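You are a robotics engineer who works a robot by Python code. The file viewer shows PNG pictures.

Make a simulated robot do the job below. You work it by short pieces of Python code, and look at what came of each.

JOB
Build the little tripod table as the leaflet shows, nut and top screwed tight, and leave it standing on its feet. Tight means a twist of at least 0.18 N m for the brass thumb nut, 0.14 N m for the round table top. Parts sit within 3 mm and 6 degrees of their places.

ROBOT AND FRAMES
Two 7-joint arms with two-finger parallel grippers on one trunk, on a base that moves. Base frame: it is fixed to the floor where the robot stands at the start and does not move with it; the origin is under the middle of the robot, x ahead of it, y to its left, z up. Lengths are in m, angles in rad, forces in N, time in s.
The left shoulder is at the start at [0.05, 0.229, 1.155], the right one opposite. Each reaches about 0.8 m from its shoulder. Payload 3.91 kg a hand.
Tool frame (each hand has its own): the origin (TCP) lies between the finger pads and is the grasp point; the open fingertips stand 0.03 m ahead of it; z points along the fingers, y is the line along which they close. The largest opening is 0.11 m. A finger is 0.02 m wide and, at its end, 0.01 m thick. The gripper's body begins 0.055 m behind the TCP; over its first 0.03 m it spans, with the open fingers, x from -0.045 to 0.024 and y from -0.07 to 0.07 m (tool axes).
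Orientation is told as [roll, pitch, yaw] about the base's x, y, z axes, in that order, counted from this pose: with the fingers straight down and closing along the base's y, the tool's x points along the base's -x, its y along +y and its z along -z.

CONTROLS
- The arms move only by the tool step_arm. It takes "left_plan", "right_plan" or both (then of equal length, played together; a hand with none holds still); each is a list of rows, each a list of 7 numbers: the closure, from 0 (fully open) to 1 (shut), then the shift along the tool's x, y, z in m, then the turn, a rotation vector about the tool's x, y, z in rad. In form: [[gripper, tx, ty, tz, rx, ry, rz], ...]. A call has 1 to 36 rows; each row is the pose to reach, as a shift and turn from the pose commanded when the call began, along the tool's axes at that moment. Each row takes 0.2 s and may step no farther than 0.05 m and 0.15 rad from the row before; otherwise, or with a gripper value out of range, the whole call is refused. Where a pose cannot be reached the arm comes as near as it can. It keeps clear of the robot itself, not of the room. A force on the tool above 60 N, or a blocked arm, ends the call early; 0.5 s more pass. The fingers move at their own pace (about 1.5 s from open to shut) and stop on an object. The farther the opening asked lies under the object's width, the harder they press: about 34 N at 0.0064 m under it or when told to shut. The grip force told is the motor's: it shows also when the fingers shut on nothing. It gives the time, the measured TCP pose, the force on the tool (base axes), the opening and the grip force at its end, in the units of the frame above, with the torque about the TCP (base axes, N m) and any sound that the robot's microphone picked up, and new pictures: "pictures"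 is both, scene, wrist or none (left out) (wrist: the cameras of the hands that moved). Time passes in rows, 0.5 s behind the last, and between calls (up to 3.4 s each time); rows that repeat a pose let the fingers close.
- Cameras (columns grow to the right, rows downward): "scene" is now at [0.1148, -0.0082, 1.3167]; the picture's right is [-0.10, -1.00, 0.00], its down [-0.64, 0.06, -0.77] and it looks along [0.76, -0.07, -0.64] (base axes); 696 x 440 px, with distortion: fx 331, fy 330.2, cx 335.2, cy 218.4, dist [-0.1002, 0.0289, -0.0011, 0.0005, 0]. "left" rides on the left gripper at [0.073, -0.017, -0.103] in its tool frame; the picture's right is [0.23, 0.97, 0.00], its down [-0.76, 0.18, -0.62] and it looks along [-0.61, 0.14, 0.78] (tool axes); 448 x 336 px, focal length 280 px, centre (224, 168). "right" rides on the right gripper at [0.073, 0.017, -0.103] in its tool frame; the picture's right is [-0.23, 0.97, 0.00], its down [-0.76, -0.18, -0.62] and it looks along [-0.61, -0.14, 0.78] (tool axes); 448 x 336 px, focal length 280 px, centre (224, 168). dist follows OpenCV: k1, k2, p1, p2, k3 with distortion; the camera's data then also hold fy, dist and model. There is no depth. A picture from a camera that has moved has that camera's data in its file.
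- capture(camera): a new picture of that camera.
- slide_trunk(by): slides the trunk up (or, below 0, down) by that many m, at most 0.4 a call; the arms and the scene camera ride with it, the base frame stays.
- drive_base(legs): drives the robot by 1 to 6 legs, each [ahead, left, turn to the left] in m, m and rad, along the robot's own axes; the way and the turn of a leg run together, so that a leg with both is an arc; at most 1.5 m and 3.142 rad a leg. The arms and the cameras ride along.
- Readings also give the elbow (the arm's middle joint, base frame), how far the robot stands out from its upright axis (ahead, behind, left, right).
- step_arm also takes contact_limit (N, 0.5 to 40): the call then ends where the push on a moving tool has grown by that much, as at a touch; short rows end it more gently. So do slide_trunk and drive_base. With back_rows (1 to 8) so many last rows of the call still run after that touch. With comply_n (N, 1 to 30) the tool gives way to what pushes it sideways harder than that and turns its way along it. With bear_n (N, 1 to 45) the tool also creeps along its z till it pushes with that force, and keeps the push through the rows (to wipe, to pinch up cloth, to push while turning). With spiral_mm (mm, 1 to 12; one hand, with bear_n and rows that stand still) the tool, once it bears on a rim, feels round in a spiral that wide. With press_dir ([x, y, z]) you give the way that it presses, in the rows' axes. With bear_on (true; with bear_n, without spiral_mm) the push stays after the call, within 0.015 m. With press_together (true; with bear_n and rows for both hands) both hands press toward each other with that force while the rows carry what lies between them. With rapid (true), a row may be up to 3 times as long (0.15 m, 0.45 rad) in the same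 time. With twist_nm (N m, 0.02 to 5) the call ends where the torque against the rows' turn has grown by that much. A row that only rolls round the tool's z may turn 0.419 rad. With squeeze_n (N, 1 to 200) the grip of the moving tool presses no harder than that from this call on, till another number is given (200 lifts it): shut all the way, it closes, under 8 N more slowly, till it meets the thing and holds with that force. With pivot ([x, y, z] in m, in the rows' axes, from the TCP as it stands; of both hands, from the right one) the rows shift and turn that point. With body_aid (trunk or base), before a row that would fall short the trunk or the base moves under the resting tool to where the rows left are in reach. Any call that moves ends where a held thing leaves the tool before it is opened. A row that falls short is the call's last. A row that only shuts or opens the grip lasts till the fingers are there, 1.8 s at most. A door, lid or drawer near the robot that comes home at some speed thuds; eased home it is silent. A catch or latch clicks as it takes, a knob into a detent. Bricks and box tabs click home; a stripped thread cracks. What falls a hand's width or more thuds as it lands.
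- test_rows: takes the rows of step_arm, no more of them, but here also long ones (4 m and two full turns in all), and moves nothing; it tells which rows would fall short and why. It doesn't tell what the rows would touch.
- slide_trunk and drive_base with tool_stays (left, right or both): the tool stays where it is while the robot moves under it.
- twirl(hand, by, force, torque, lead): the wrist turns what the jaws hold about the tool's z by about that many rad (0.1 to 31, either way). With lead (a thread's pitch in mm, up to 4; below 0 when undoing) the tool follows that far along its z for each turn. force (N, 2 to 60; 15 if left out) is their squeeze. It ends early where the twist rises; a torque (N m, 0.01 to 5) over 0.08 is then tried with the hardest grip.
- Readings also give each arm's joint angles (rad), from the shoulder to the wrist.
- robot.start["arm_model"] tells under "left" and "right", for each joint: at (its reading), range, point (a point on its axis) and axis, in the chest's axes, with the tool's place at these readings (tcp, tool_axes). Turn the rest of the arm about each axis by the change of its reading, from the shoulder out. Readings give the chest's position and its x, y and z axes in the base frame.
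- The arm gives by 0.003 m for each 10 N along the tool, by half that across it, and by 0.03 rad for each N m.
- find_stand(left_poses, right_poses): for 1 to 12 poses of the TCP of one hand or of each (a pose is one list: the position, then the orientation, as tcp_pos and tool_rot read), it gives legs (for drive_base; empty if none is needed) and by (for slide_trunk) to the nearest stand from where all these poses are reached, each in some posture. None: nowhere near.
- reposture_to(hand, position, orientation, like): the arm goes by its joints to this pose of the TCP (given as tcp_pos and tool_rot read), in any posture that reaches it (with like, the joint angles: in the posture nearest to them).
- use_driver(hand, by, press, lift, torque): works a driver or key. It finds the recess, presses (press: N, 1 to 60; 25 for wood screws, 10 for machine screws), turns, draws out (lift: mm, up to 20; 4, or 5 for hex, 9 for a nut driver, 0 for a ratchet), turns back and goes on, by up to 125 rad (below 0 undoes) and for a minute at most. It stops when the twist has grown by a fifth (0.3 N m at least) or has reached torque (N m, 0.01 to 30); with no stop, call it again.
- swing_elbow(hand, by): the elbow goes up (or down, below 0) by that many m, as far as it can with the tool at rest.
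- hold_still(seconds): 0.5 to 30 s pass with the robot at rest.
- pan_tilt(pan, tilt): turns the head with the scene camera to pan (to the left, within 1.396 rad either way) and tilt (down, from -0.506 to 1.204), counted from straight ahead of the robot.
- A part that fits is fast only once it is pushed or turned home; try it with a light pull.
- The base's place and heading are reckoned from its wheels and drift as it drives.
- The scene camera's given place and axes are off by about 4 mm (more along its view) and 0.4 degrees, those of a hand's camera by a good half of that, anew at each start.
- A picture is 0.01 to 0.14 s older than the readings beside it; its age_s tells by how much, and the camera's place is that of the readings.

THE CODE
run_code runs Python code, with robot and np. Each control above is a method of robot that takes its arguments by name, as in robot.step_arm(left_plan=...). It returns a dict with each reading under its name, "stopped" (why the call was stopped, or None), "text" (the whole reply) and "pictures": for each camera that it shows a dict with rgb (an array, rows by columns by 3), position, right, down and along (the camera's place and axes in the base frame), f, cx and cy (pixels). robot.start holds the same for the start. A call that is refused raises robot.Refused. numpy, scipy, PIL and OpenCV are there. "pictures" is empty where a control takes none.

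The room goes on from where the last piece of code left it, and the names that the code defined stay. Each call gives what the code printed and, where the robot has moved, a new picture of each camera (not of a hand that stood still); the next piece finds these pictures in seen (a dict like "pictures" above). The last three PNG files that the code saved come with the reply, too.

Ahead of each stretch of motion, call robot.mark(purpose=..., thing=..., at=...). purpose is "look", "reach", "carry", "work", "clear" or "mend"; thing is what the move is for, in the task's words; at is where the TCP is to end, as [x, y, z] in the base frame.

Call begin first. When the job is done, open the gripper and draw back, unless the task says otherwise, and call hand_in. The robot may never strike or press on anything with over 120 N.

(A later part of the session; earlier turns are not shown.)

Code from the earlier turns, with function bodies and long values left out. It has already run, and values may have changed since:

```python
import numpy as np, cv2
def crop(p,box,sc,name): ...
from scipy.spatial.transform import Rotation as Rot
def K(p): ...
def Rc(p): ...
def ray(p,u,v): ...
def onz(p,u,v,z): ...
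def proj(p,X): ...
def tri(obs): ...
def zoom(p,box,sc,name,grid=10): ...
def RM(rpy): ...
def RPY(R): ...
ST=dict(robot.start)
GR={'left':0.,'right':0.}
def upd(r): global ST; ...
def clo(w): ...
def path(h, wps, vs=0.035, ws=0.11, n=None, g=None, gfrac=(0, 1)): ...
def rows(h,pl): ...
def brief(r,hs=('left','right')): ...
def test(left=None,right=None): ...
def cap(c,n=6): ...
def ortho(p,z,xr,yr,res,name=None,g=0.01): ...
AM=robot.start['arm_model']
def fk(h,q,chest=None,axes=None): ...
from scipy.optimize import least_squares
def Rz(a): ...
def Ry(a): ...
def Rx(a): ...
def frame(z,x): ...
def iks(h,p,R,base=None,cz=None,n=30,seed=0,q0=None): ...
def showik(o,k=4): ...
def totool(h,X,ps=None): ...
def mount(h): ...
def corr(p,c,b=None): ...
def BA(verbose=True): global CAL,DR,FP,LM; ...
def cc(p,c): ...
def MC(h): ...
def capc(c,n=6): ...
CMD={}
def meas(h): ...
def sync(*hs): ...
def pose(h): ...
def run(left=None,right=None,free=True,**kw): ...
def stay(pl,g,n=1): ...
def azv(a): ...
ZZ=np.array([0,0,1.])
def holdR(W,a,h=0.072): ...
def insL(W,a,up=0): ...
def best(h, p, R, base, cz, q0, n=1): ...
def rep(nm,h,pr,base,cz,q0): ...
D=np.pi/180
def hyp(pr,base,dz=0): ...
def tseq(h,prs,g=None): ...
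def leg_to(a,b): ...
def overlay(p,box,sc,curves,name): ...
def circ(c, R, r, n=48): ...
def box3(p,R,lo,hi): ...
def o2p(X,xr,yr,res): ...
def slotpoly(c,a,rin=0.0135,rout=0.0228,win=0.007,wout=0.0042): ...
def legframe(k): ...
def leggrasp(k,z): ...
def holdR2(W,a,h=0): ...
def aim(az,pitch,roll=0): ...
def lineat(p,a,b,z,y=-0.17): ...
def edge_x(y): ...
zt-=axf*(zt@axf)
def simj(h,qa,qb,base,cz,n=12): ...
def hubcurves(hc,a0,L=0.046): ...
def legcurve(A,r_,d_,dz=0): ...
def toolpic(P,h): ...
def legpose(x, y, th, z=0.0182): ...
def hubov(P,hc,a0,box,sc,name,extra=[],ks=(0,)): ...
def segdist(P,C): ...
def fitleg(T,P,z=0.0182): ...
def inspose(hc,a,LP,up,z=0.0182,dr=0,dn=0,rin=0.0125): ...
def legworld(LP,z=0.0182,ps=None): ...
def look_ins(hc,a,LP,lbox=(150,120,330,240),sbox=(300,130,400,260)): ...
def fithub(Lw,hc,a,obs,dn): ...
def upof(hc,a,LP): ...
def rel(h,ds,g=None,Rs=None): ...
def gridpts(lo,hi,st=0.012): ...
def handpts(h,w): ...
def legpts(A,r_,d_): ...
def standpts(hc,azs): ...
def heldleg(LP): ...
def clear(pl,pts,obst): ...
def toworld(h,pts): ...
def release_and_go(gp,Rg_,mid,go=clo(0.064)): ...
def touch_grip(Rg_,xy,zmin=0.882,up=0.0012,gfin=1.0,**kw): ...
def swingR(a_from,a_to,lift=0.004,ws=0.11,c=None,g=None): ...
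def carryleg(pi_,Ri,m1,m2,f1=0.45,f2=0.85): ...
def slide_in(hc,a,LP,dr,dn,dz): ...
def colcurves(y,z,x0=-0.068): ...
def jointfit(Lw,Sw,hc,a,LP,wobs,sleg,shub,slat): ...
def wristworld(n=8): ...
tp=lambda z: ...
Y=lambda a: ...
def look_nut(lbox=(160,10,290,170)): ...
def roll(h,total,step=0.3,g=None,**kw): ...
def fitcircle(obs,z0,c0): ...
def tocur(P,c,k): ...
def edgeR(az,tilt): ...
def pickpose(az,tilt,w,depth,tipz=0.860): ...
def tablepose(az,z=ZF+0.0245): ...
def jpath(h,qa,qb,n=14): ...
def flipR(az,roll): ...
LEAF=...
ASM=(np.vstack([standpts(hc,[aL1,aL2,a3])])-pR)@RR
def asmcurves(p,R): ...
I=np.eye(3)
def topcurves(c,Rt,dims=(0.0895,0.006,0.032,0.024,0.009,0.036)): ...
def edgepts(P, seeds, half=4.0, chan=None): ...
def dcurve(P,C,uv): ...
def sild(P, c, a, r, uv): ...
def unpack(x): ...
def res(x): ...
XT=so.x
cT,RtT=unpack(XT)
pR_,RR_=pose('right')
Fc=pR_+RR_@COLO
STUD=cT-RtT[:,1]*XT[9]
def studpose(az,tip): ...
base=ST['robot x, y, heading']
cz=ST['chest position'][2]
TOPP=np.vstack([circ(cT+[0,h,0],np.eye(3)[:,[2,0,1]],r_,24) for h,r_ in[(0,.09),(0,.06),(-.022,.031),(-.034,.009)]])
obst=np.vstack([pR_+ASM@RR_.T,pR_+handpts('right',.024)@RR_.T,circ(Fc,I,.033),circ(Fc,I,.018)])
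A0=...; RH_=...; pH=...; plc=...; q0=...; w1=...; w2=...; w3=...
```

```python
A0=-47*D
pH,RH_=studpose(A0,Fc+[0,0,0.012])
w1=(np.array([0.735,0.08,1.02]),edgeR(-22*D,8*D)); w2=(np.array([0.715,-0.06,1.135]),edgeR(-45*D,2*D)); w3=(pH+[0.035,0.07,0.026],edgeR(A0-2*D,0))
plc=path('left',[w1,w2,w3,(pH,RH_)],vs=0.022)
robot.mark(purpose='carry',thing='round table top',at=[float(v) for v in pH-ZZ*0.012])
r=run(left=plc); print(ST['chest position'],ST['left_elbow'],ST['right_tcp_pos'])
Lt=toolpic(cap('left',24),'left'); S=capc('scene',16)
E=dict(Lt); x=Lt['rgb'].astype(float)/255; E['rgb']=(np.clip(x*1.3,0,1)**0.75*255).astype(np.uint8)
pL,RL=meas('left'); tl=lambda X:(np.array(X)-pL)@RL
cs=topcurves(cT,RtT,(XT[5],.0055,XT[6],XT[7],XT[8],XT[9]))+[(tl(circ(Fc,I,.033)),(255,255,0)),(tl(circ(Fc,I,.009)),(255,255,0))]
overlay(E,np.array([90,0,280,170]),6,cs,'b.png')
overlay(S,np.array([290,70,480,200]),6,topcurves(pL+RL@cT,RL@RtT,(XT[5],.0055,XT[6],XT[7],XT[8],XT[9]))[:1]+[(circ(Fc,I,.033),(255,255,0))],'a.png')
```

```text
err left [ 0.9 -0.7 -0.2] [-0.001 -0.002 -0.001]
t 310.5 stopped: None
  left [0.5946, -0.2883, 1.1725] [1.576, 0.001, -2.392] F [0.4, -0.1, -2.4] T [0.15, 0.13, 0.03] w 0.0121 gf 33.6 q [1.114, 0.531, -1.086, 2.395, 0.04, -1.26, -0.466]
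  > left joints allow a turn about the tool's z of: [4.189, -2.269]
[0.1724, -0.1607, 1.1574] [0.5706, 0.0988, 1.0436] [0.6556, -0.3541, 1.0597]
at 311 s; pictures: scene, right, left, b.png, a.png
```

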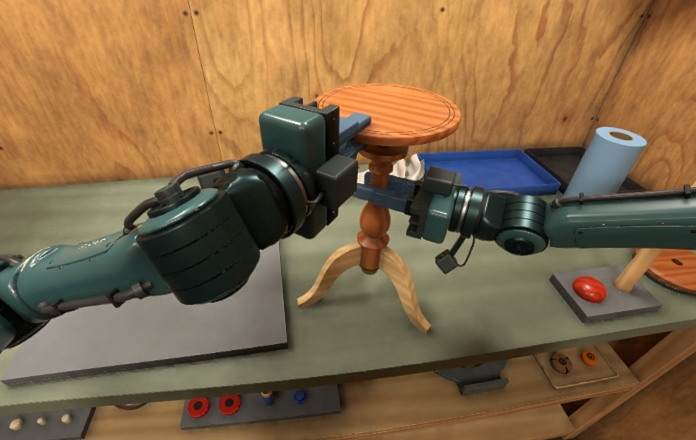

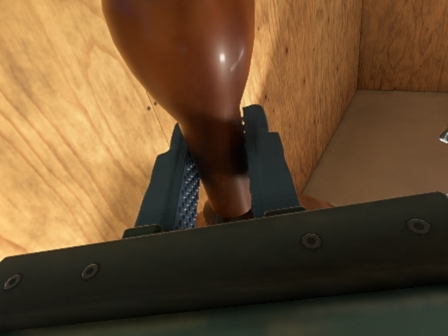

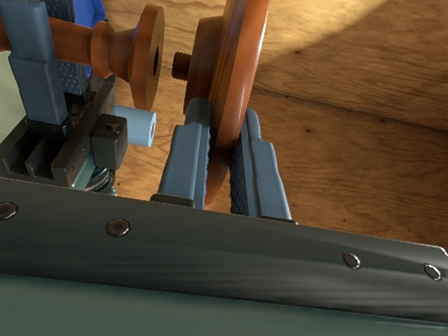

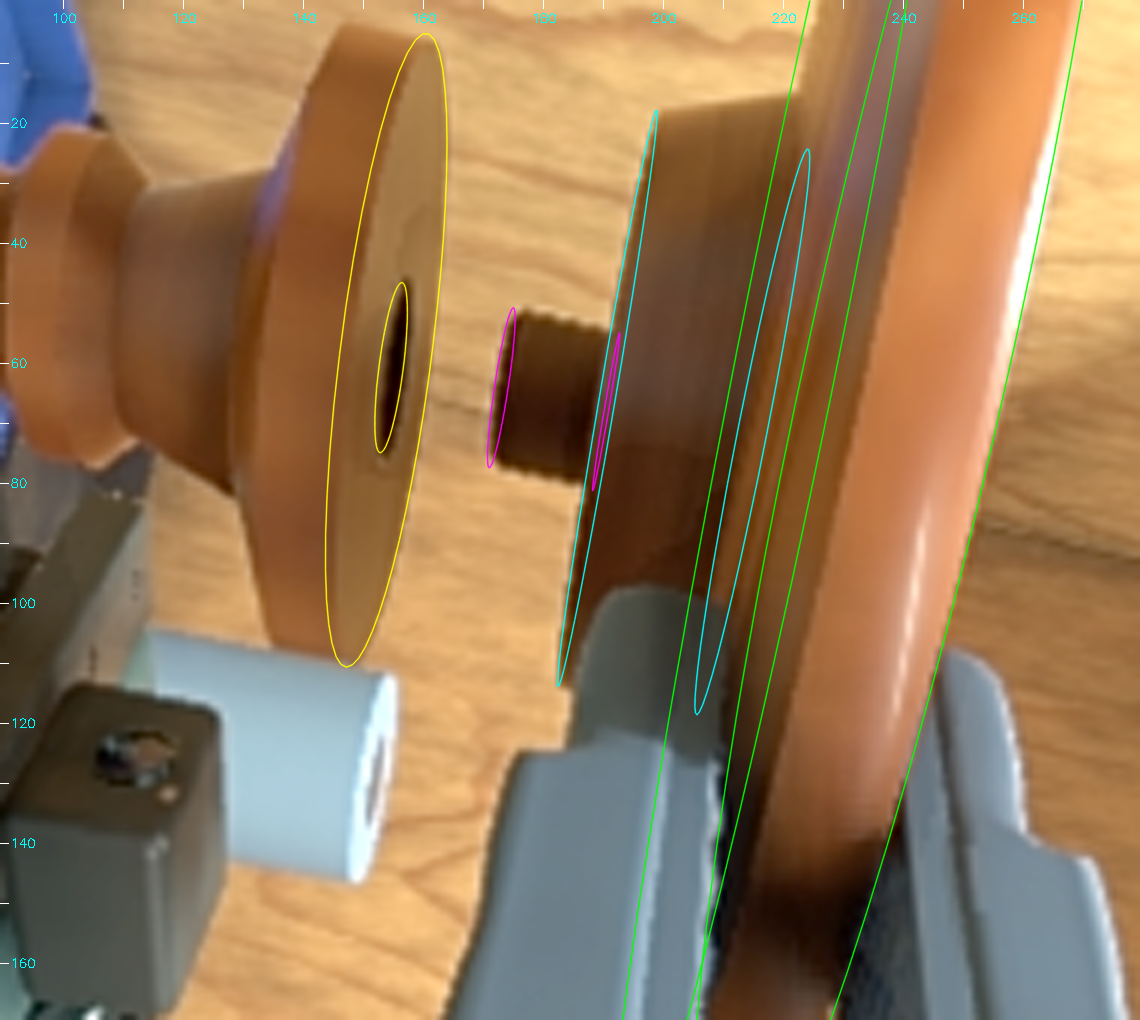

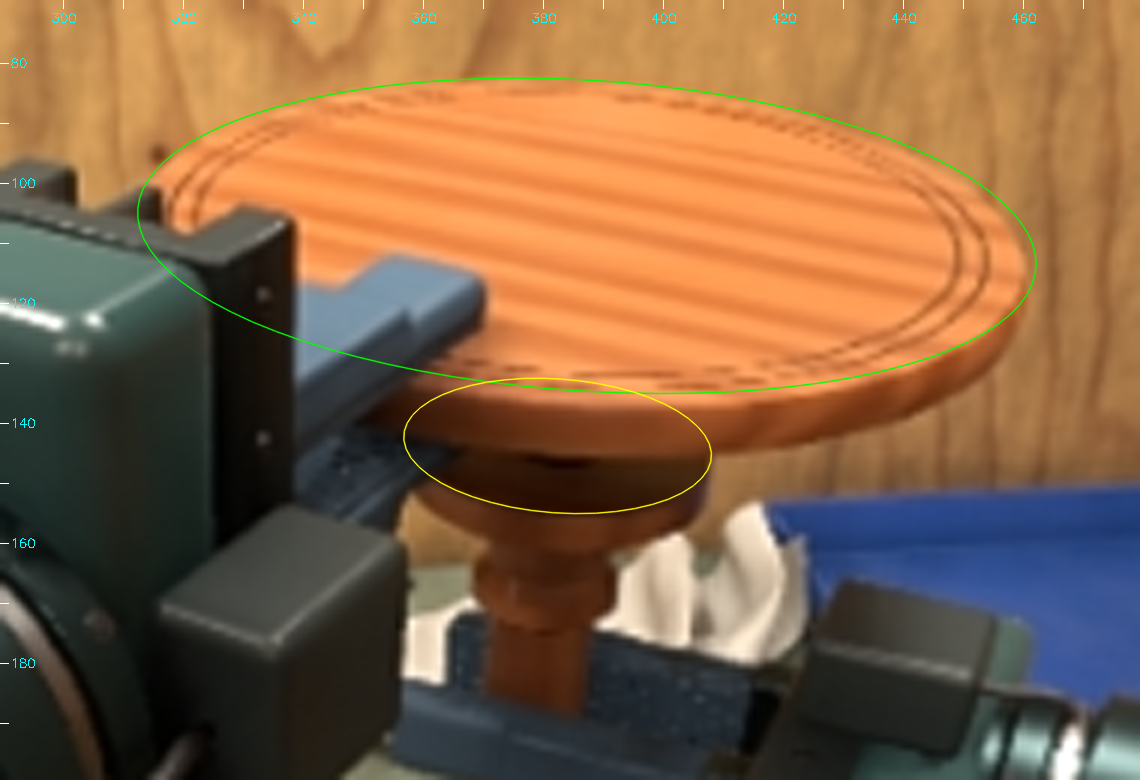

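```python
def seeds_from(P,C,idx):
    q=proj(P,C); o=[]
    for i in idx:
        d=q[(i+1)%(len(q)-1)]-q[i-1 if i>0 else -2]; o.append((q[i,0],q[i,1],-d[1],d[0]))
    return o
Cf=tl(circ(Fc,I,.033,48)); uvf=proj(Lt,Cf)
eF=edgepts(Lt,seeds_from(Lt,Cf,range(48)),2.0)
dd=dcurve(Lt,tl(circ(Fc,I,.033,200)),eF)
print(np.c_[uvf[:48],dd].round(1).tolist())
zoom(E,np.array([130,0,180,60]),16,'a.png',grid=5); zoom(E,np.array([130,60,180,120]),16,'b.png',grid=5)
zoom(S,np.array([310,75,470,170]),8,'c.png',grid=5)
```

```text
[[163.6, 14.5, 0.0], [163.2, 10.9, 0.3], [162.6, 8.1, 0.2], [161.9, 6.2, -0.2], [161.0, 5.1, -1.0], [159.9, 5.1, -1.0], [158.7, 6.1, 0.4], [157.3, 8.2, -1.5], [155.9, 11.5, -1.5], [154.3, 15.9, -1.5], [152.8, 21.3, -1.5], [151.2, 27.6, -1.6], [149.8, 34.7, -1.6], [148.4, 42.4, -1.6], [147.1, 50.4, -1.7], [146.0, 58.6, 0.5], [145.1, 66.7, 0.9], [144.4, 74.5, -0.7], [143.9, 81.8, -1.6], [143.7, 88.4, -1.6], [143.7, 94.3, -1.6], [143.8, 99.3, -1.5], [144.2, 103.5, -1.4], [144.7, 106.6, -1.2], [145.4, 108.8, 1.1], [146.2, 110.2, -0.1], [147.2, 110.6, -0.3], [148.2, 110.2, 0.5], [149.2, 109.1, 0.7], [150.3, 107.2, 0.6], [151.5, 104.7, 0.7], [152.6, 101.6, 0.6], [153.8, 98.0, 0.6], [154.9, 93.9, 0.5], [156.0, 89.4, 0.4], [157.1, 84.5, 0.3], [158.1, 79.4, 0.3], [159.1, 73.9, 0.3], [160.0, 68.3, 0.2], [160.8, 62.6, 0.1], [161.6, 56.7, -0.1], [162.3, 50.9, 0.2], [162.8, 45.0, -0.1], [163.3, 39.2, 0.2], [163.6, 33.6, -0.1], [163.9, 28.3, 0.1], [163.9, 23.2, 0.5], [163.8, 18.6, 0.4]]
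at 311 s; pictures: a.png, b.png, c.png
```

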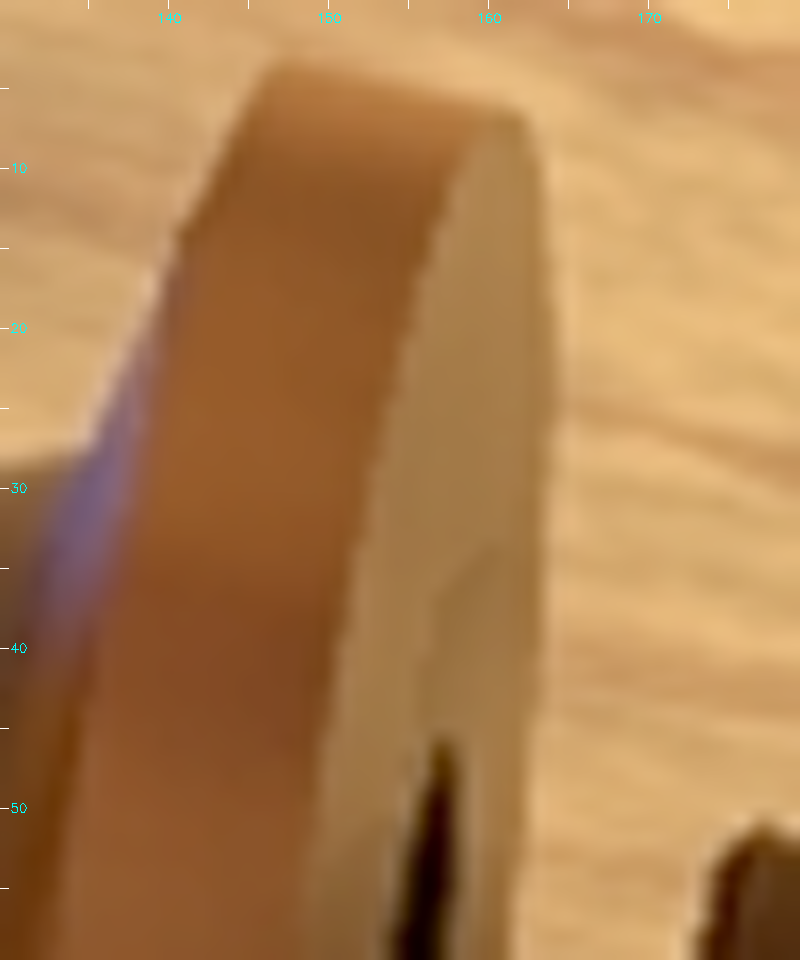

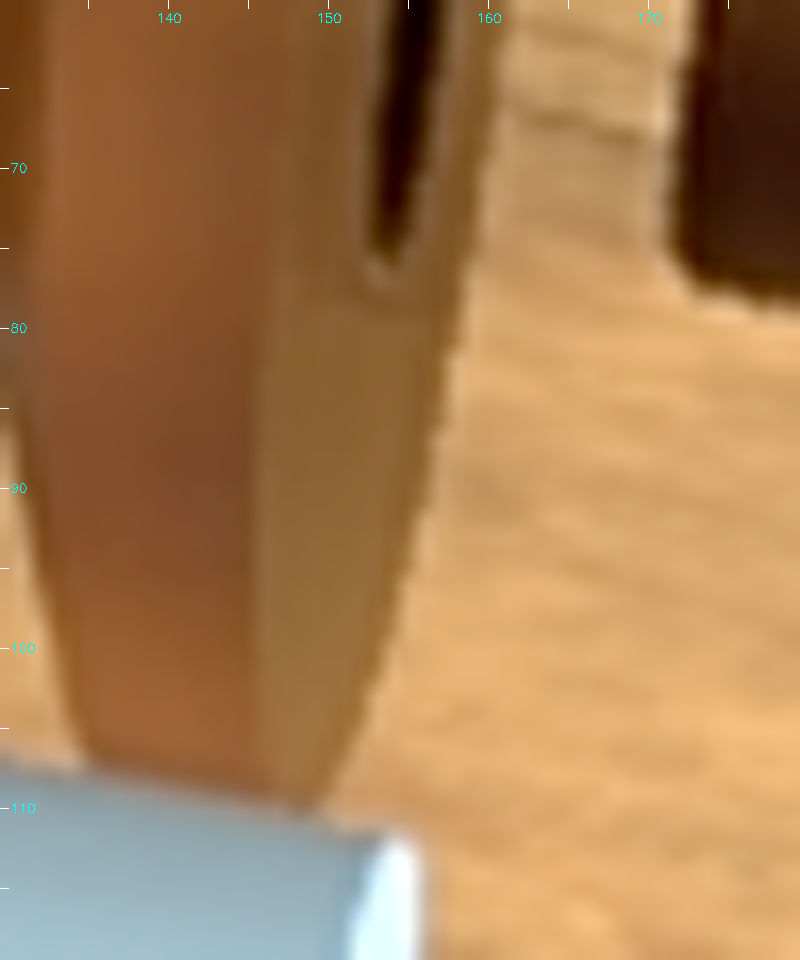

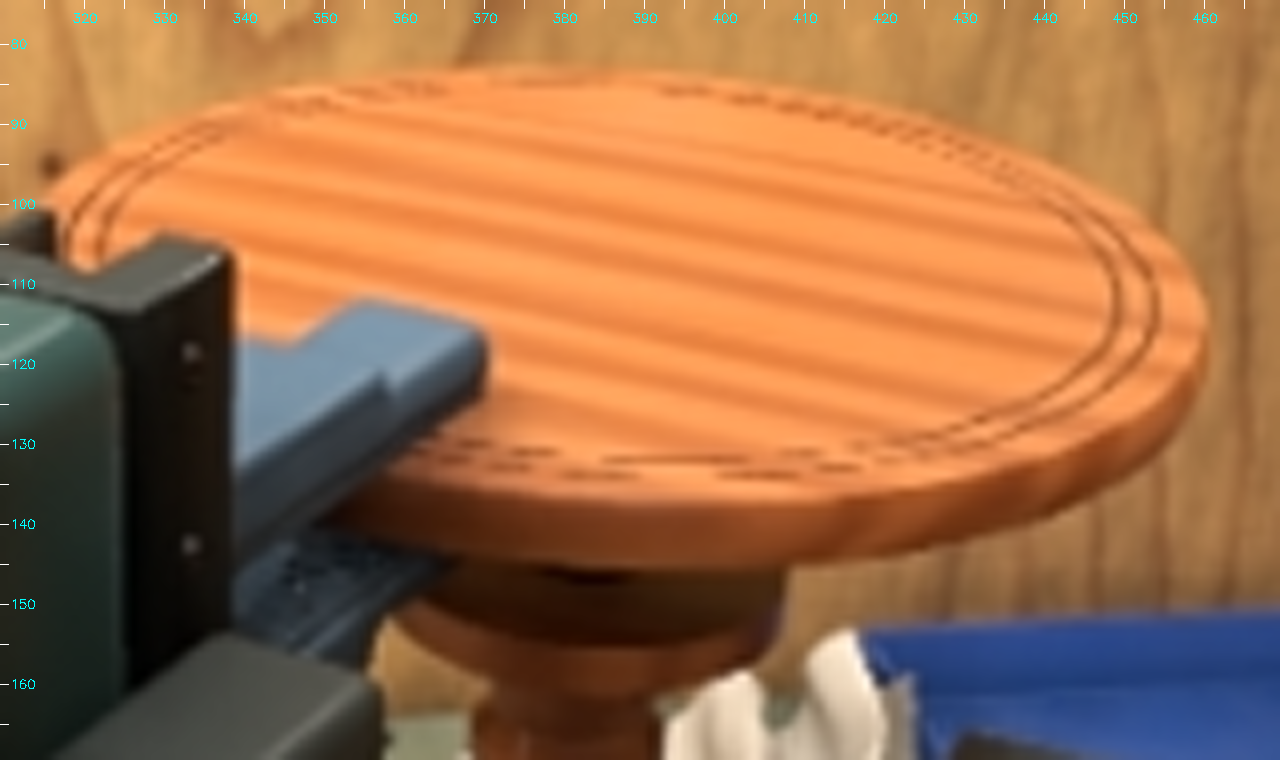

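```python
def darkpts(P,seeds,half=1.6):
    im=P['rgb'].astype(np.float32).sum(2); out=[]
    for u,v,nu,nv in seeds:
        n=np.array([nu,nv],float); n/=np.linalg.norm(n); s=np.arange(-half,half+.01,.1); pr=0
        for k in(-.6,0,.6): pr=pr+cv2.remap(im,(u+s*n[0]-k*n[1]).astype(np.float32)[None],(v+s*n[1]+k*n[0]).astype(np.float32)[None],cv2.INTER_CUBIC)[0]
        i=np.argmin(pr); out.append([u+s[i]*n[0],v+s[i]*n[1]])
    return np.array(out)
gO=darkpts(S,[(318,103,1,.3),(321,98.5,1,.8),(328,93.3,1,1.6),(336,89.7,1,2.5),(351,86.2,0,1),(378,84.3,0,1),(396,85.7,0,1),(422,91,-1,3),(440,99,-1,1.6),(449,105.5,-1,.9),(454,113,1,0),(452,119,1,.7),(446,124.5,1,1.3),(434,130,1,3),(414,133.3,0,1),(402,133.7,0,1),(382,133.3,0,1)])
gI=darkpts(S,[(322.5,104,1,.2),(325,99,1,.8),(331,94,1,1.5),(440,101.5,-1,1.5),(446,106,-1,.9),(449.3,113,1,0),(447,119,1,.8),(441,124,1,1.4),(430,128.3,1,3),(398,131.8,0,1),(388,131.7,0,1)],1.2)
def f(x):
    c=np.array([x[0],x[1],zt]); B=Rot.from_rotvec([x[4],x[5],0]).as_matrix()
    return np.r_[dcurve(S,circ(c,B,x[2],300),gO),dcurve(S,circ(c,B,x[3],300),gI),x[4]/.01*.3,x[5]/.01*.3]
eFl=edgepts(S,[(358,149,1,-.2),(361,155,1,-1),(367,158.8,1,-2.5),(400,158,-1,-2.5),(406.5,152,1,.4),(370.5,178,1,0),(370.3,183,1,0),(387.6,178,1,0),(387.3,183,1,0)],2); print(eFl.round(1).tolist())
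cw=pL+RL@cT; print('model centre',cw.round(4))
for zt in(cw[2]+.0055,cw[2]+.0045):
    so=least_squares(f,[cw[0],cw[1],.081,.075,0,0],x_scale=.001); print(zt,so.x.round(4),np.abs(so.fun).mean().round(2))
    ct=np.array([*so.x[:2],zt]); v=ct-S['position']; n=np.array([-v[1],v[0],0]); n/=np.linalg.norm(n)
    hs=onz(S,382.9,144.1,Fc[2]); print(' lateral top-hole (mm, + = left):',((ct-hs)@n*1000).round(2),'hole',hs.round(4))
# wrist: stud against hole
hw=ray(Lt,155.3,60.8); o,d=hw; nn=np.cross(d,[0,1,0]); nn/=np.linalg.norm(nn)
print('wrist lateral',((cT-o)@nn*1000).round(2),RL@nn)
tz=(np.array([cT[0],cT[2]])-o[[0,2]])@d[[0,2]]/(d[[0,2]]@d[[0,2]]); print('hole in tool',(o+tz*d).round(4),'stud tip',STUD.round(4))
```

```text
[[358.8, 148.8], [361.3, 154.7], [367.3, 158.1], [400.4, 159.1], [407.2, 152.3], [370.4, 178.0], [370.2, 183.0], [387.5, 178.0], [387.4, 183.0]]
model centre [ 0.6568 -0.354   1.1735]
1.1790227609247506 [ 0.6525 -0.3502  0.0799  0.0751 -0.0018 -0.0101] 0.58
 lateral top-hole (mm, + = left): 2.34 hole [ 0.6528 -0.3529  1.1278]
1.1780227609247504 [ 0.6551 -0.3513  0.0805  0.0756 -0.0018 -0.0101] 0.58
 lateral top-hole (mm, + = left): 2.34 hole [ 0.6528 -0.3529  1.1278]
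wrist lateral -0.44 [-0.9215039  -0.38835952 -0.00272707]
hole in tool [ 0.0004 -0.045   0.0903] stud tip [ 0.0008 -0.0332  0.0904]
at 311 s; pictures: none, as the robot has not moved
```

```python
print(so.fun.round(1))
zt=cw[2]+.0045
for it in range(3):
    x=so.x; c=np.array([x[0],x[1],zt]); B=Rot.from_rotvec([x[4],x[5],0]).as_matrix()
    so=least_squares(f,x,x_scale=.001,loss='soft_l1',f_scale=.15)
print(so.x.round(4),so.fun.round(1))
x=so.x; ct=np.array([x[0],x[1],zt]); B=Rot.from_rotvec([x[4],x[5],0]).as_matrix()
overlay(S,np.array([310,75,470,170]),8,[circ(ct,B,x[2],200),circ(ct,B,x[3],200),(circ(ct-ZZ*.001,B,.0885,200),(0,255,255))],'a.png')
print('lateral',((ct-hs)@n*1000).round(2), 'shaft centre px',(370.3+387.45)/2, proj(S,[[hs[0],hs[1],z] for z in(1.128,1.085,1.08,1.075)]).round(1))
```

```text
[ 1.6 -0.5 -0.3 -0.  -1.1  2.2  0.2  1.  -1.5 -2.   0.6  0.2  0.1  0.2
 -0.  -1.8  0.6 -0.5 -0.4 -0.4  0.5  0.6  0.1  0.1 -0.  -0.   0.   0.3
 -0.1 -0.3]
[ 0.6549 -0.3516  0.0807  0.0755 -0.0078 -0.01  ] [ 1.8 -0.1 -0.   0.2 -1.   2.1 -0.   0.7 -2.  -2.6  0.1 -0.1  0.   0.2
 -0.2 -2.   0.3 -0.1  0.   0.   0.1  0.2 -0.1  0.1  0.   0.  -0.1  0.1
 -0.2 -0.3]
lateral 2.04 shaft centre px 378.875 [[382.9 144. ]
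 [380.1 172.8]
 [379.8 176. ]
 [379.5 179.1]]
at 311 s; pictures: a.png
```

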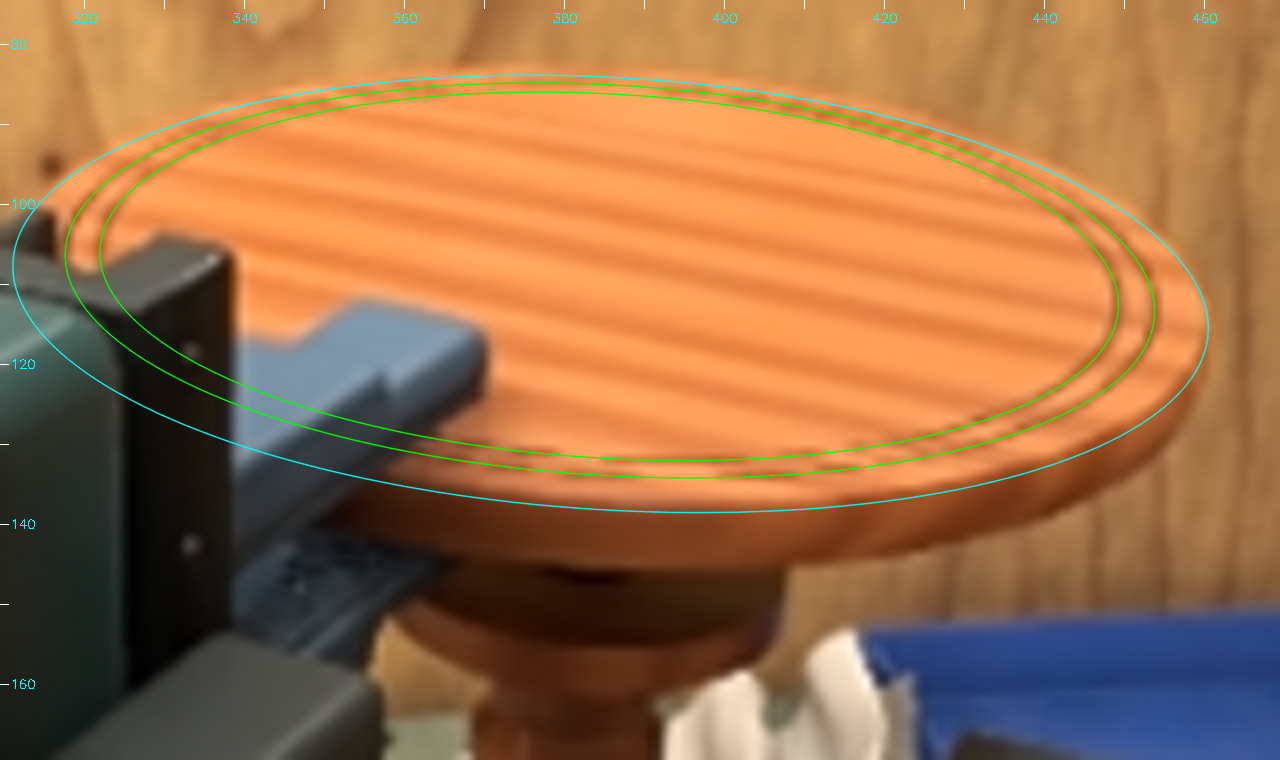

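```python
p,R=pose('left'); dxy=np.array([0.0004,-0.0020,0])
ds=[dxy*0.5-ZZ*0.002,dxy-ZZ*0.005,dxy-ZZ*0.008]+[dxy-ZZ*d for d in np.arange(0.0095,0.0245,0.0008)]
r=run(left=rel('left',ds),contact_limit=3.0,free=False)
def lookL(name='b.png',n=16):
    Lt=toolpic(cap('left',n),'left'); E=dict(Lt); x=Lt['rgb'].astype(float)/255; E['rgb']=(np.clip(x*1.3,0,1)**0.75*255).astype(np.uint8)
    overlay(E,np.array([120,0,280,130]),7,topcurves(cT,RtT,(XT[5],.0055,XT[6],XT[7],XT[8],XT[9]))[3:],name); return Lt
Lt=lookL(); brief(r,['right'])
```

```text
err left [0.1 0.4 7.7] [-0.004 -0.003 -0.001]
t 313.9 stopped: stopped in row 14 (left hand): the force on the tool changed by as much as was asked; the commanded pose now lies on the row's line, as far along as the tool got
  left [0.5945, -0.2894, 1.1564] [1.58, 0.0, -2.392] F [0.8, 0.4, 1.0] T [0.09, 0.07, 0.0] w 0.0121 gf 33.8 q [1.073, 0.531, -1.112, 2.391, -0.021, -1.239, -0.456]
  > left joints allow a turn about the tool's z of: [4.189, -2.269]
  > stopped in row 14 (left hand): the force on the tool changed by as much as was asked; the commanded pose now lies on the row's line, as far along as the tool got
t 313.9 stopped: stopped in row 14 (left hand): the force on the tool changed by as much as was asked; the commanded pose now lies on the row's line, as far along as the tool got
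  right [0.6556, -0.3543, 1.0593] [-1.068, -1.565, 1.947] F [0.5, -0.7, -4.3] T [-0.13, -0.21, 0.02] w 0.0243 gf 33.9 q [1.796, 0.754, -2.19, 1.813, 1.243, 0.517, 0.335]
  > left joints allow a turn about the tool's z of: [4.189, -2.269]
  > stopped in row 14 (left hand): the force on the tool changed by as much as was asked; the commanded pose now lies on the row's line, as far along as the tool got
at 314 s; pictures: scene, right, left, b.png
```

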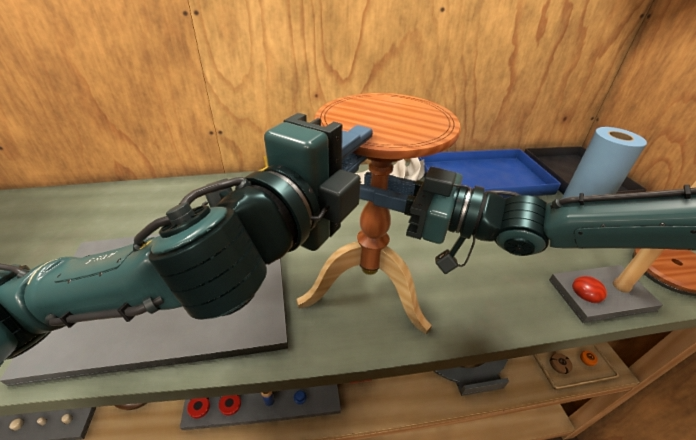

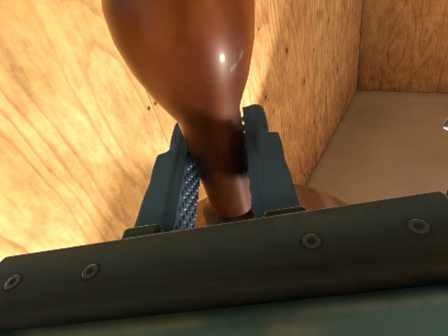

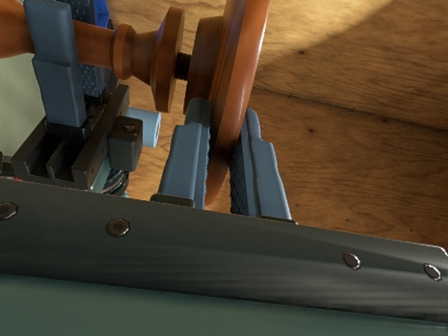

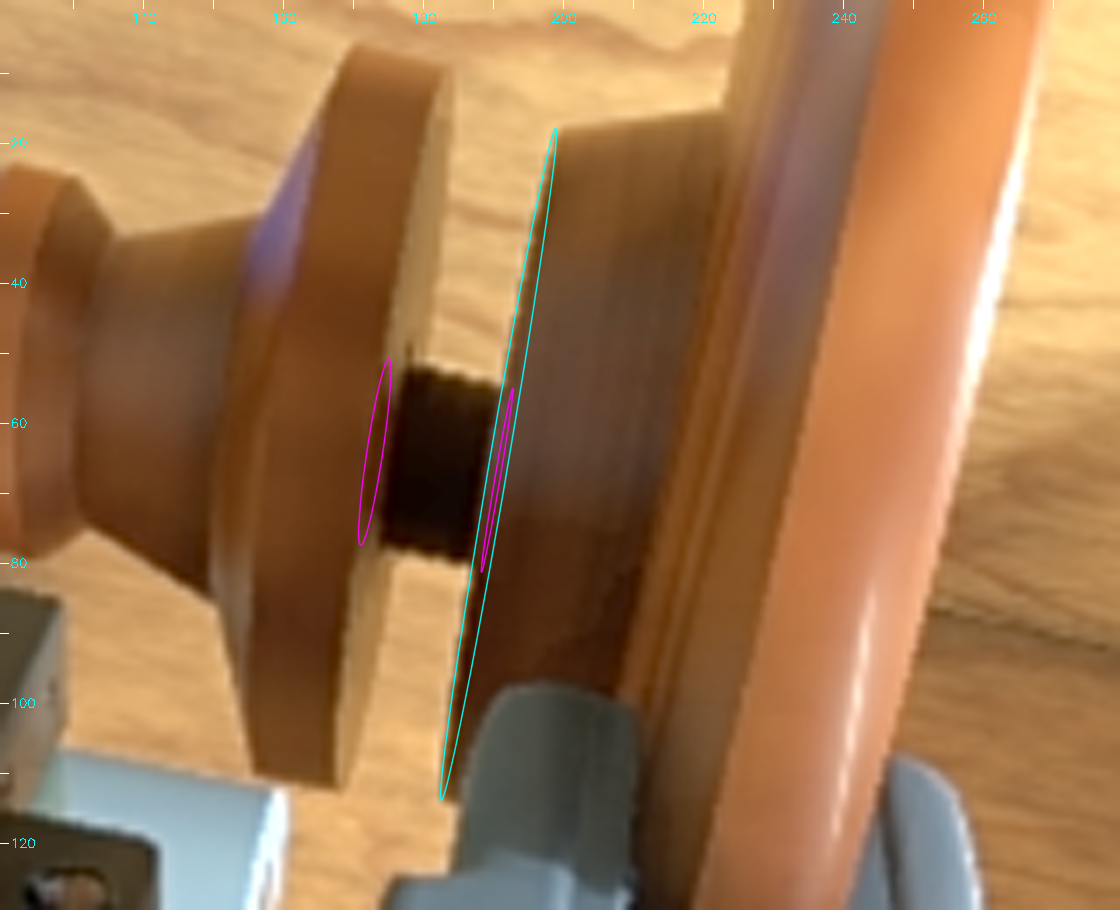

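```python
def flangefit(Lt,y0,show=None):
    # flange rim in the left tool frame: near edge of the face, the far edge, two silhouette sides
    C0=np.array([cT[0],y0,cT[2]]); B0=np.eye(3)[:,[2,0,1]]
    C=circ(C0,B0,.0328,48); dist=np.linalg.norm(C[:48]-Lt['position'],axis=1); q=proj(Lt,C)
    far=[i for i in range(48) if dist[i]>np.median(dist)+.008 and not(47<q[i,1]<83) and q[i,1]<97]
    e=edgepts(Lt,seeds_from(Lt,C,far),2.5)
    def f(x):
        Rt=Rot.from_rotvec([x[1],0,x[2]]).as_matrix(); return np.r_[dcurve(Lt,circ(C0+[0,x[0],0],Rt[:,[2,0,1]],.0328,200),e),x[1]/.003*.2]
    so=least_squares(f,[0,0,0],x_scale=.001,loss='soft_l1',f_scale=.3)
    return y0+so.x[0],so.x[1:],np.abs(so.fun).mean()
print(flangefit(Lt,-0.0305),'boss face y',cT[1]-XT[7])
def swingL(da,lead=0.0027,ws=0.075,g=None,dz=0):
    p,R=pose('left'); c=p+R@cT
    n=int(abs(da)/ws)+2; t=np.linspace(0,1,n+1)[1:]; a=0.2; v=1/(1-a)
    e=np.where(t<a,v*t*t/(2*a),np.where(t>1-a,1-v*(1-t)**2/(2*a),v*(t-a/2))); out=[]
    for ei in e:
        Z=Rz(da*ei); out.append((GR['left'] if g is None else g,c+Z@(p-c)+ZZ*(lead*da*ei/(2*np.pi)+dz*ei),Z@R))
    return out
pls=swingL(-83*D); print(len(pls)); t=test(left=pls)
p,R=pose('left'); print((p+R@cT).round(4),clear(pls,handpts('left',.012),obst))
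```

```text
(np.float64(-0.031668590566279194), array([0.00129736, 0.00176419]), np.float64(0.11224940146992467)) boss face y -0.021319637143682884
21
every row is in reach
[ 0.6567 -0.3551  1.1578] [28, 28, 28, 28, 27, 27, 27, 27, 27, 28, 27, 28, 28, 28, 28, 28, 28, 28, 28, 28, 28]
at 314 s; pictures: scene
```

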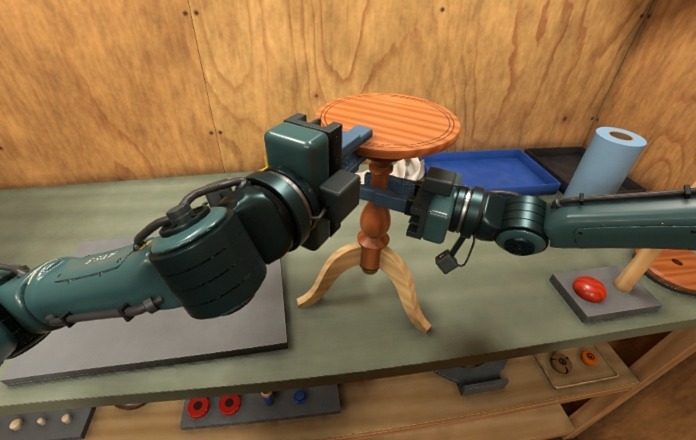

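```python
robot.mark(purpose='work',thing='round table top',at=[float(v) for v in pls[-1][1]])
r=run(left=pls,contact_limit=9,free=False); brief(r,['right'])
Lt=lookL(); print(flangefit(Lt,-0.0305))
```

```text
err left [-0.2  1.1  1.7] [ 0.006 -0.001 -0.001]
t 319.9 stopped: None
  left [0.7142, -0.2842, 1.1575] [1.575, -0.003, 2.442] F [-0.8, 1.6, 0.3] T [0.17, -0.11, -0.08] w 0.012 gf 33.7 q [1.763, 0.335, -2.093, 0.815, 0.457, 1.58, -0.194]
  > left joints allow a turn about the tool's z of: [3.142, -3.316]
t 319.9 stopped: None
  right [0.6554, -0.3544, 1.0596] [0.476, -1.567, 0.403] F [-0.7, -1.0, -3.3] T [-0.05, 0.03, -0.04] w 0.0243 gf 34.4 q [1.796, 0.752, -2.192, 1.813, 1.243, 0.518, 0.34]
  > left joints allow a turn about the tool's z of: [3.142, -3.316]
(np.float64(-0.030904920261353153), array([-9.51223592e-05, -1.27478728e-02]), np.float64(0.09083832036615475))
at 320 s; pictures: scene, right, left, b.png
```

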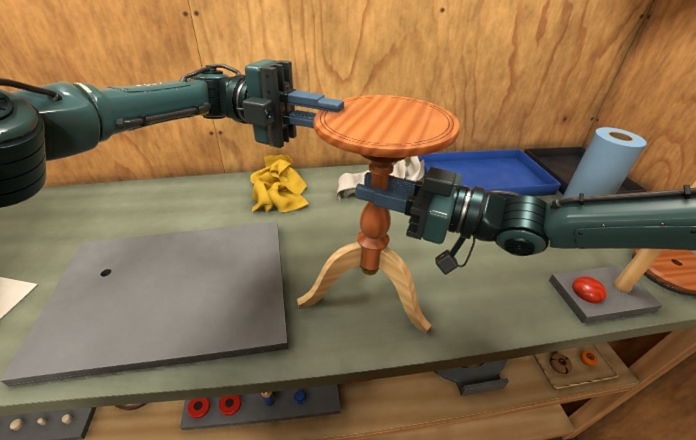

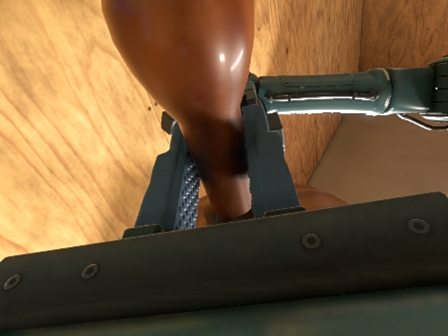

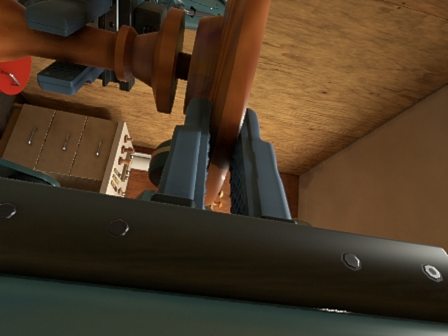

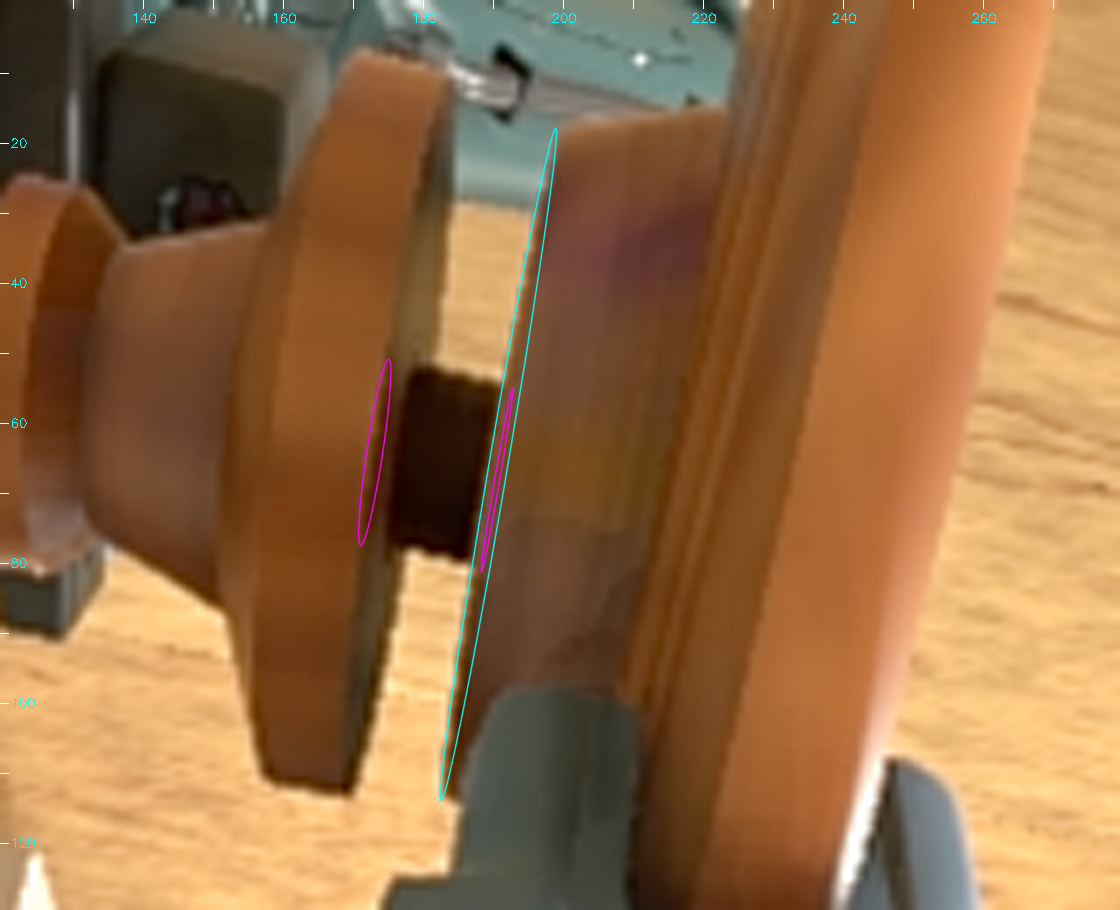

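```python
print(r['text'])
pL,RL=pose('left'); AX=pL+RL@cT; print(AX)
S=capc('scene',8)
rg=np.array(AM['left']['range'])
for dz in(0,.05,.1,.15,.2):
    m,q,e=best('left',np.array([AX[0],AX[1],1.192]),Y(-40),base,cz+dz,np.array([2.0,-.1,-1.7,.8,-1.1,1.75,-2.6])); print(dz,'m %.2f'%m,q.round(2),e.round(3))
# path: out, up, over
def RQ(q): return fk('left',np.array(q))[:2]
out=pL-RL[:,2]*0.045
for yaw in(-40,):
    seq=[(out,RL),(out+[0,0,0.07],edgeR(-130*D,25*D)),(np.array([AX[0]+.04,AX[1]+.05,1.235]),edgeR(-130*D,60*D)),(np.array([AX[0],AX[1],1.205]),Y(yaw))]
    print(RPY(edgeR(-130*D,89.999*D))/D)
    t=tseq('left',seq+[(seq[-1][0],Y(yaw-a)) for a in range(30,331,30)],g=0.0)
```

```text
time_s: 319.9
left_tcp_pos: [0.7142, -0.2842, 1.1575]
left_tool_rot: [1.575, -0.003, 2.442]
left_wrist_force: [-0.8, 1.6, 0.3]
left_ft_torque: [0.17, -0.11, -0.08]
left_width: 0.012
left_grasp_force: 33.7
left_joint angles: [1.763, 0.335, -2.093, 0.815, 0.457, 1.58, -0.194]
left_elbow: [0.596, 0.0357, 1.204]
right_tcp_pos: [0.6554, -0.3544, 1.0596]
right_tool_rot: [0.476, -1.567, 0.403]
right_wrist_force: [-0.7, -1.0, -3.3]
right_ft_torque: [-0.05, 0.03, -0.04]
right_width: 0.0243
right_grasp_force: 34.4
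right_joint angles: [1.796, 0.752, -2.192, 1.813, 1.243, 0.518, 0.34]
right_elbow: [0.3144, -0.6539, 1.1992]
left joints allow a turn about the tool's z of: [3.142, -3.316]
trunk travel left (down, up): [-0.378, 0.125]
robot x, y, heading: [0.1721, -0.1623, -0.304]
stands out: [0.69, 0.295, 0.386, 0.502]
chest position: [0.1731, -0.1613, 1.1578]
chest axes: [[0.9541, -0.2995, -0.0002], [0.2995, 0.9541, 0.0], [0.0002, -0.0001, 1.0]]
head pan, tilt: [0.052, 0.679]
[ 0.65673318 -0.35509534  1.15716143]
0 m 0.19 [ 2.07 -0.13 -1.71  0.71 -1.09  1.81 -2.67] [ 0.527 -0.096  1.301]
0.05 m 0.29 [ 1.99 -0.06 -1.71  0.88 -1.14  1.71 -2.59] [ 0.546 -0.08   1.331]
0.1 m 0.37 [ 1.9  -0.02 -1.71  1.   -1.21  1.63 -2.53] [ 0.561 -0.071  1.356]
0.15 m 0.41 [ 1.81  0.   -1.71  1.06 -1.29  1.57 -2.49] [ 0.571 -0.067  1.378]
0.2 m 0.42 [ 1.71  0.01 -1.72  1.1  -1.38  1.51 -2.47] [ 0.577 -0.065  1.397]
[1.0e-03 0.0e+00 1.4e+02]
left hand would fall short: row 4, 5 (row 4: joint 6 at its end (1 is at the shoulder); short by 0.061 m and 2.88 rad; another posture of the arm reaches the last pose; with body_aid the robot looks for a place from which the rows are in reach)
at 320 s; pictures: scene
```

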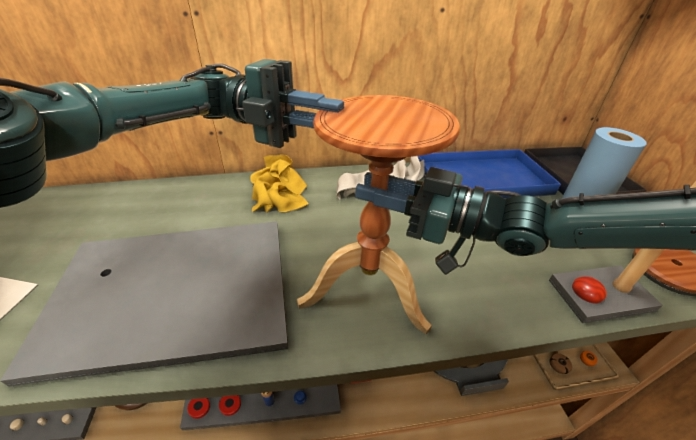

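```python
def overR(tilt,roll_): return edgeR(-130*D,tilt*D)@Rz(roll_*D)
def overseq(z):
    return [(out,RL),(out+[0,0,0.06],overR(20,-10)),(np.array([AX[0]+.05,AX[1]+.06,1.235]),overR(50,-60)),(np.array([AX[0]+.02,AX[1]+.025,1.225]),overR(75,-120)),(np.array([AX[0],AX[1],z+.012]),overR(90,-180))]
seq=overseq(1.192); pz=np.array([AX[0],AX[1],1.192])
t=tseq('left',seq+[(pz,Y(-40-a)) for a in range(0,321,20)],g=0.0)
# same stroke with the shoulder 0.06 higher (tested as a lower pose beside the table)
for dz in(0.06,0.12):
    v=pz-np.array([0.29,0.04,0]); rr=np.hypot(v[0],v[1]); a_=np.arctan2(v[1],v[0])+40*D
    p2=np.array([0.29+rr*np.cos(a_),0.04+rr*np.sin(a_),1.192-dz])
    print(dz); t=tseq('left',seq[:4]+[(p2+[0,-.1,.1],Y(-20)),(p2,Y(0))]+[(p2,Y(0-a)) for a in range(20,321,20)],g=0.0)
```

```text
left hand would fall short: row 5, 6, 7 (row 5: joint 6 at its end (1 is at the shoulder); short by 0.021 m and 2.932 rad; another posture of the arm reaches the last pose; with body_aid the robot looks for a place from which the rows are in reach)
0.06
left hand would fall short: row 5, 6, 7, 8, 9 (row 5: joint 6 at its end (1 is at the shoulder); short by 0.153 m and 3.072 rad; another posture of the arm reaches the last pose; with body_aid the robot looks for a place from which the rows are in reach)
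0.12
left hand would fall short: row 5, 6, 7, 8, 9 (row 5: joint 6 at its end (1 is at the shoulder); short by 0.151 m and 2.985 rad; another posture of the arm reaches the last pose; with body_aid the robot looks for a place from which the rows are in reach)
at 320 s; pictures: scene
```

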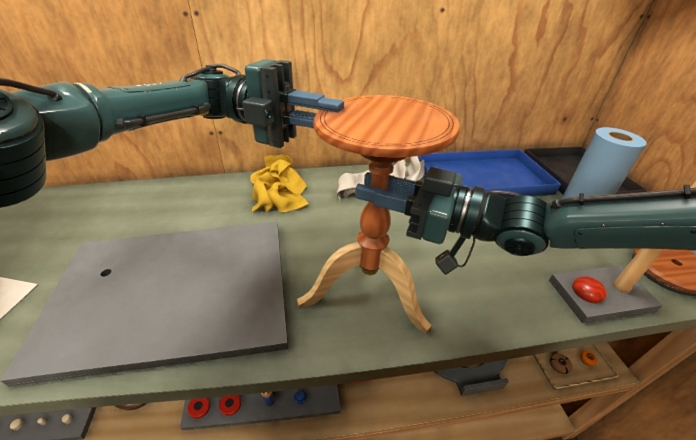

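```python
def rows(h,pl):
    p0,Ra=pose(h); o=[]; prev=np.zeros(3)
    for g,p,R in pl:
        rv=Rot.from_matrix(Ra.T@R).as_rotvec(); a=np.linalg.norm(rv)
        if a>1e-6:
            rv=min([rv,rv*(a-2*np.pi)/a],key=lambda v:np.linalg.norm(v-prev))
        prev=rv; o.append([float(g)]+list(map(float,Ra.T@(p-p0)))+list(map(float,rv)))
    return o
sq=overseq(1.192)[:4]+[(np.array([AX[0],AX[1],1.21]),overR(90,-150)),(pz,overR(90,-180))]
t=tseq('left',sq+[(pz,Y(-40-a)) for a in range(20,321,20)],g=0.0)
print(np.array(rows('left',[(0,p,R) for p,R in sq+[(pz,Y(-40-a)) for a in range(20,321,20)]]))[:,4:].round(2).tolist())
```

```text
left hand would fall short: row 6, 7 (row 6: joint 3, 7 at its end (1 is at the shoulder); short by 0.012 m and 0.384 rad; another posture of the arm reaches the last pose; with body_aid the robot looks for a place from which the rows are in reach)
[[0.0, 0.0, 0.0], [0.36, 0.03, -0.17], [0.8, 0.46, -0.98], [0.78, 1.35, -1.74], [0.52, 1.94, -1.92], [-0.0, 2.23, -2.21], [0.36, 2.04, -2.02], [0.66, 1.83, -1.81], [0.92, 1.59, -1.58], [1.13, 1.34, -1.33], [1.29, 1.09, -1.08], [1.42, 0.82, -0.81], [1.51, 0.55, -0.55], [1.56, 0.28, -0.27], [1.58, 0.0, -0.0], [1.56, -0.27, 0.27], [1.51, -0.55, 0.54], [1.42, -0.82, 0.81], [1.29, -1.09, 1.08], [1.13, -1.34, 1.33], [0.92, -1.59, 1.58], [0.67, -1.83, 1.81]]
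at 320 s; pictures: scene
```

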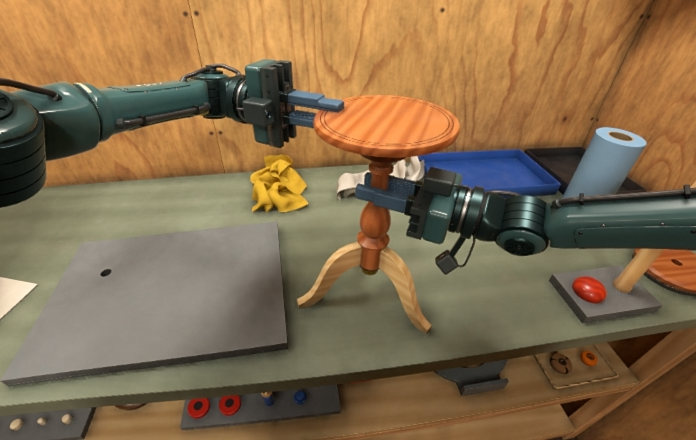

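```python
ZT=AX[2]+0.006
TOPW=np.vstack([circ([AX[0],AX[1],z],I,r_,90) for z in(ZT,ZT-.012) for r_ in np.arange(.005,.0901,.005)])
g1=clo(0.036); pL,RL=pose('left')
out=pL-RL[:,2]*0.05
plo=[(g1,pL,RL)]+[(g1,pL-RL[:,2]*d,RL) for d in(0.004,0.014,0.028,0.042)]
CMD_save=CMD['left']; GR_save=GR['left']
CMD['left']=(plo[-1][1],RL); GR['left']=g1
v_=-RL[:,2]
wps=[(np.array([*(AX+v_*0.148)[:2],1.185]),overR(14,-12)),(np.array([*(AX+v_*0.125)[:2],1.232]),overR(40,-45)),(np.array([*(AX+v_*0.06)[:2],1.24]),overR(68,-90)),(np.array([AX[0],AX[1],ZT+.03+.018]),overR(90,-130))]
plv=path('left',wps,vs=0.03,ws=0.105,g=0.0,gfrac=(0.35,0.9))
CMD['left']=CMD_save; GR['left']=GR_save
print(len(plv),len(plo))
full=plo+plv
print([clear([x],handpts('left',0.11*(1-x[0])),TOPW)[0] for x in full])
print(min(clear(full,handpts('left',.11),obst)))
rw=np.array(rows('left',full)); print(np.linalg.norm(np.diff(rw[:,4:],axis=0),axis=1).max(),np.linalg.norm(np.diff(rw[:,1:4],axis=0),axis=1).max())
t=test(left=full[:36])
```

```text
28 5
[10, 10, 10, 10, 16, 17, 18, 19, 23, 30, 32, 30, 31, 33, 36, 40, 39, 36, 34, 33, 35, 38, 42, 44, 38, 33, 29, 25, 22, 20, 18, 18, 18]
34
0.13379148160520202 0.014000000000000044
every row is in reach
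at 320 s; pictures: scene
```

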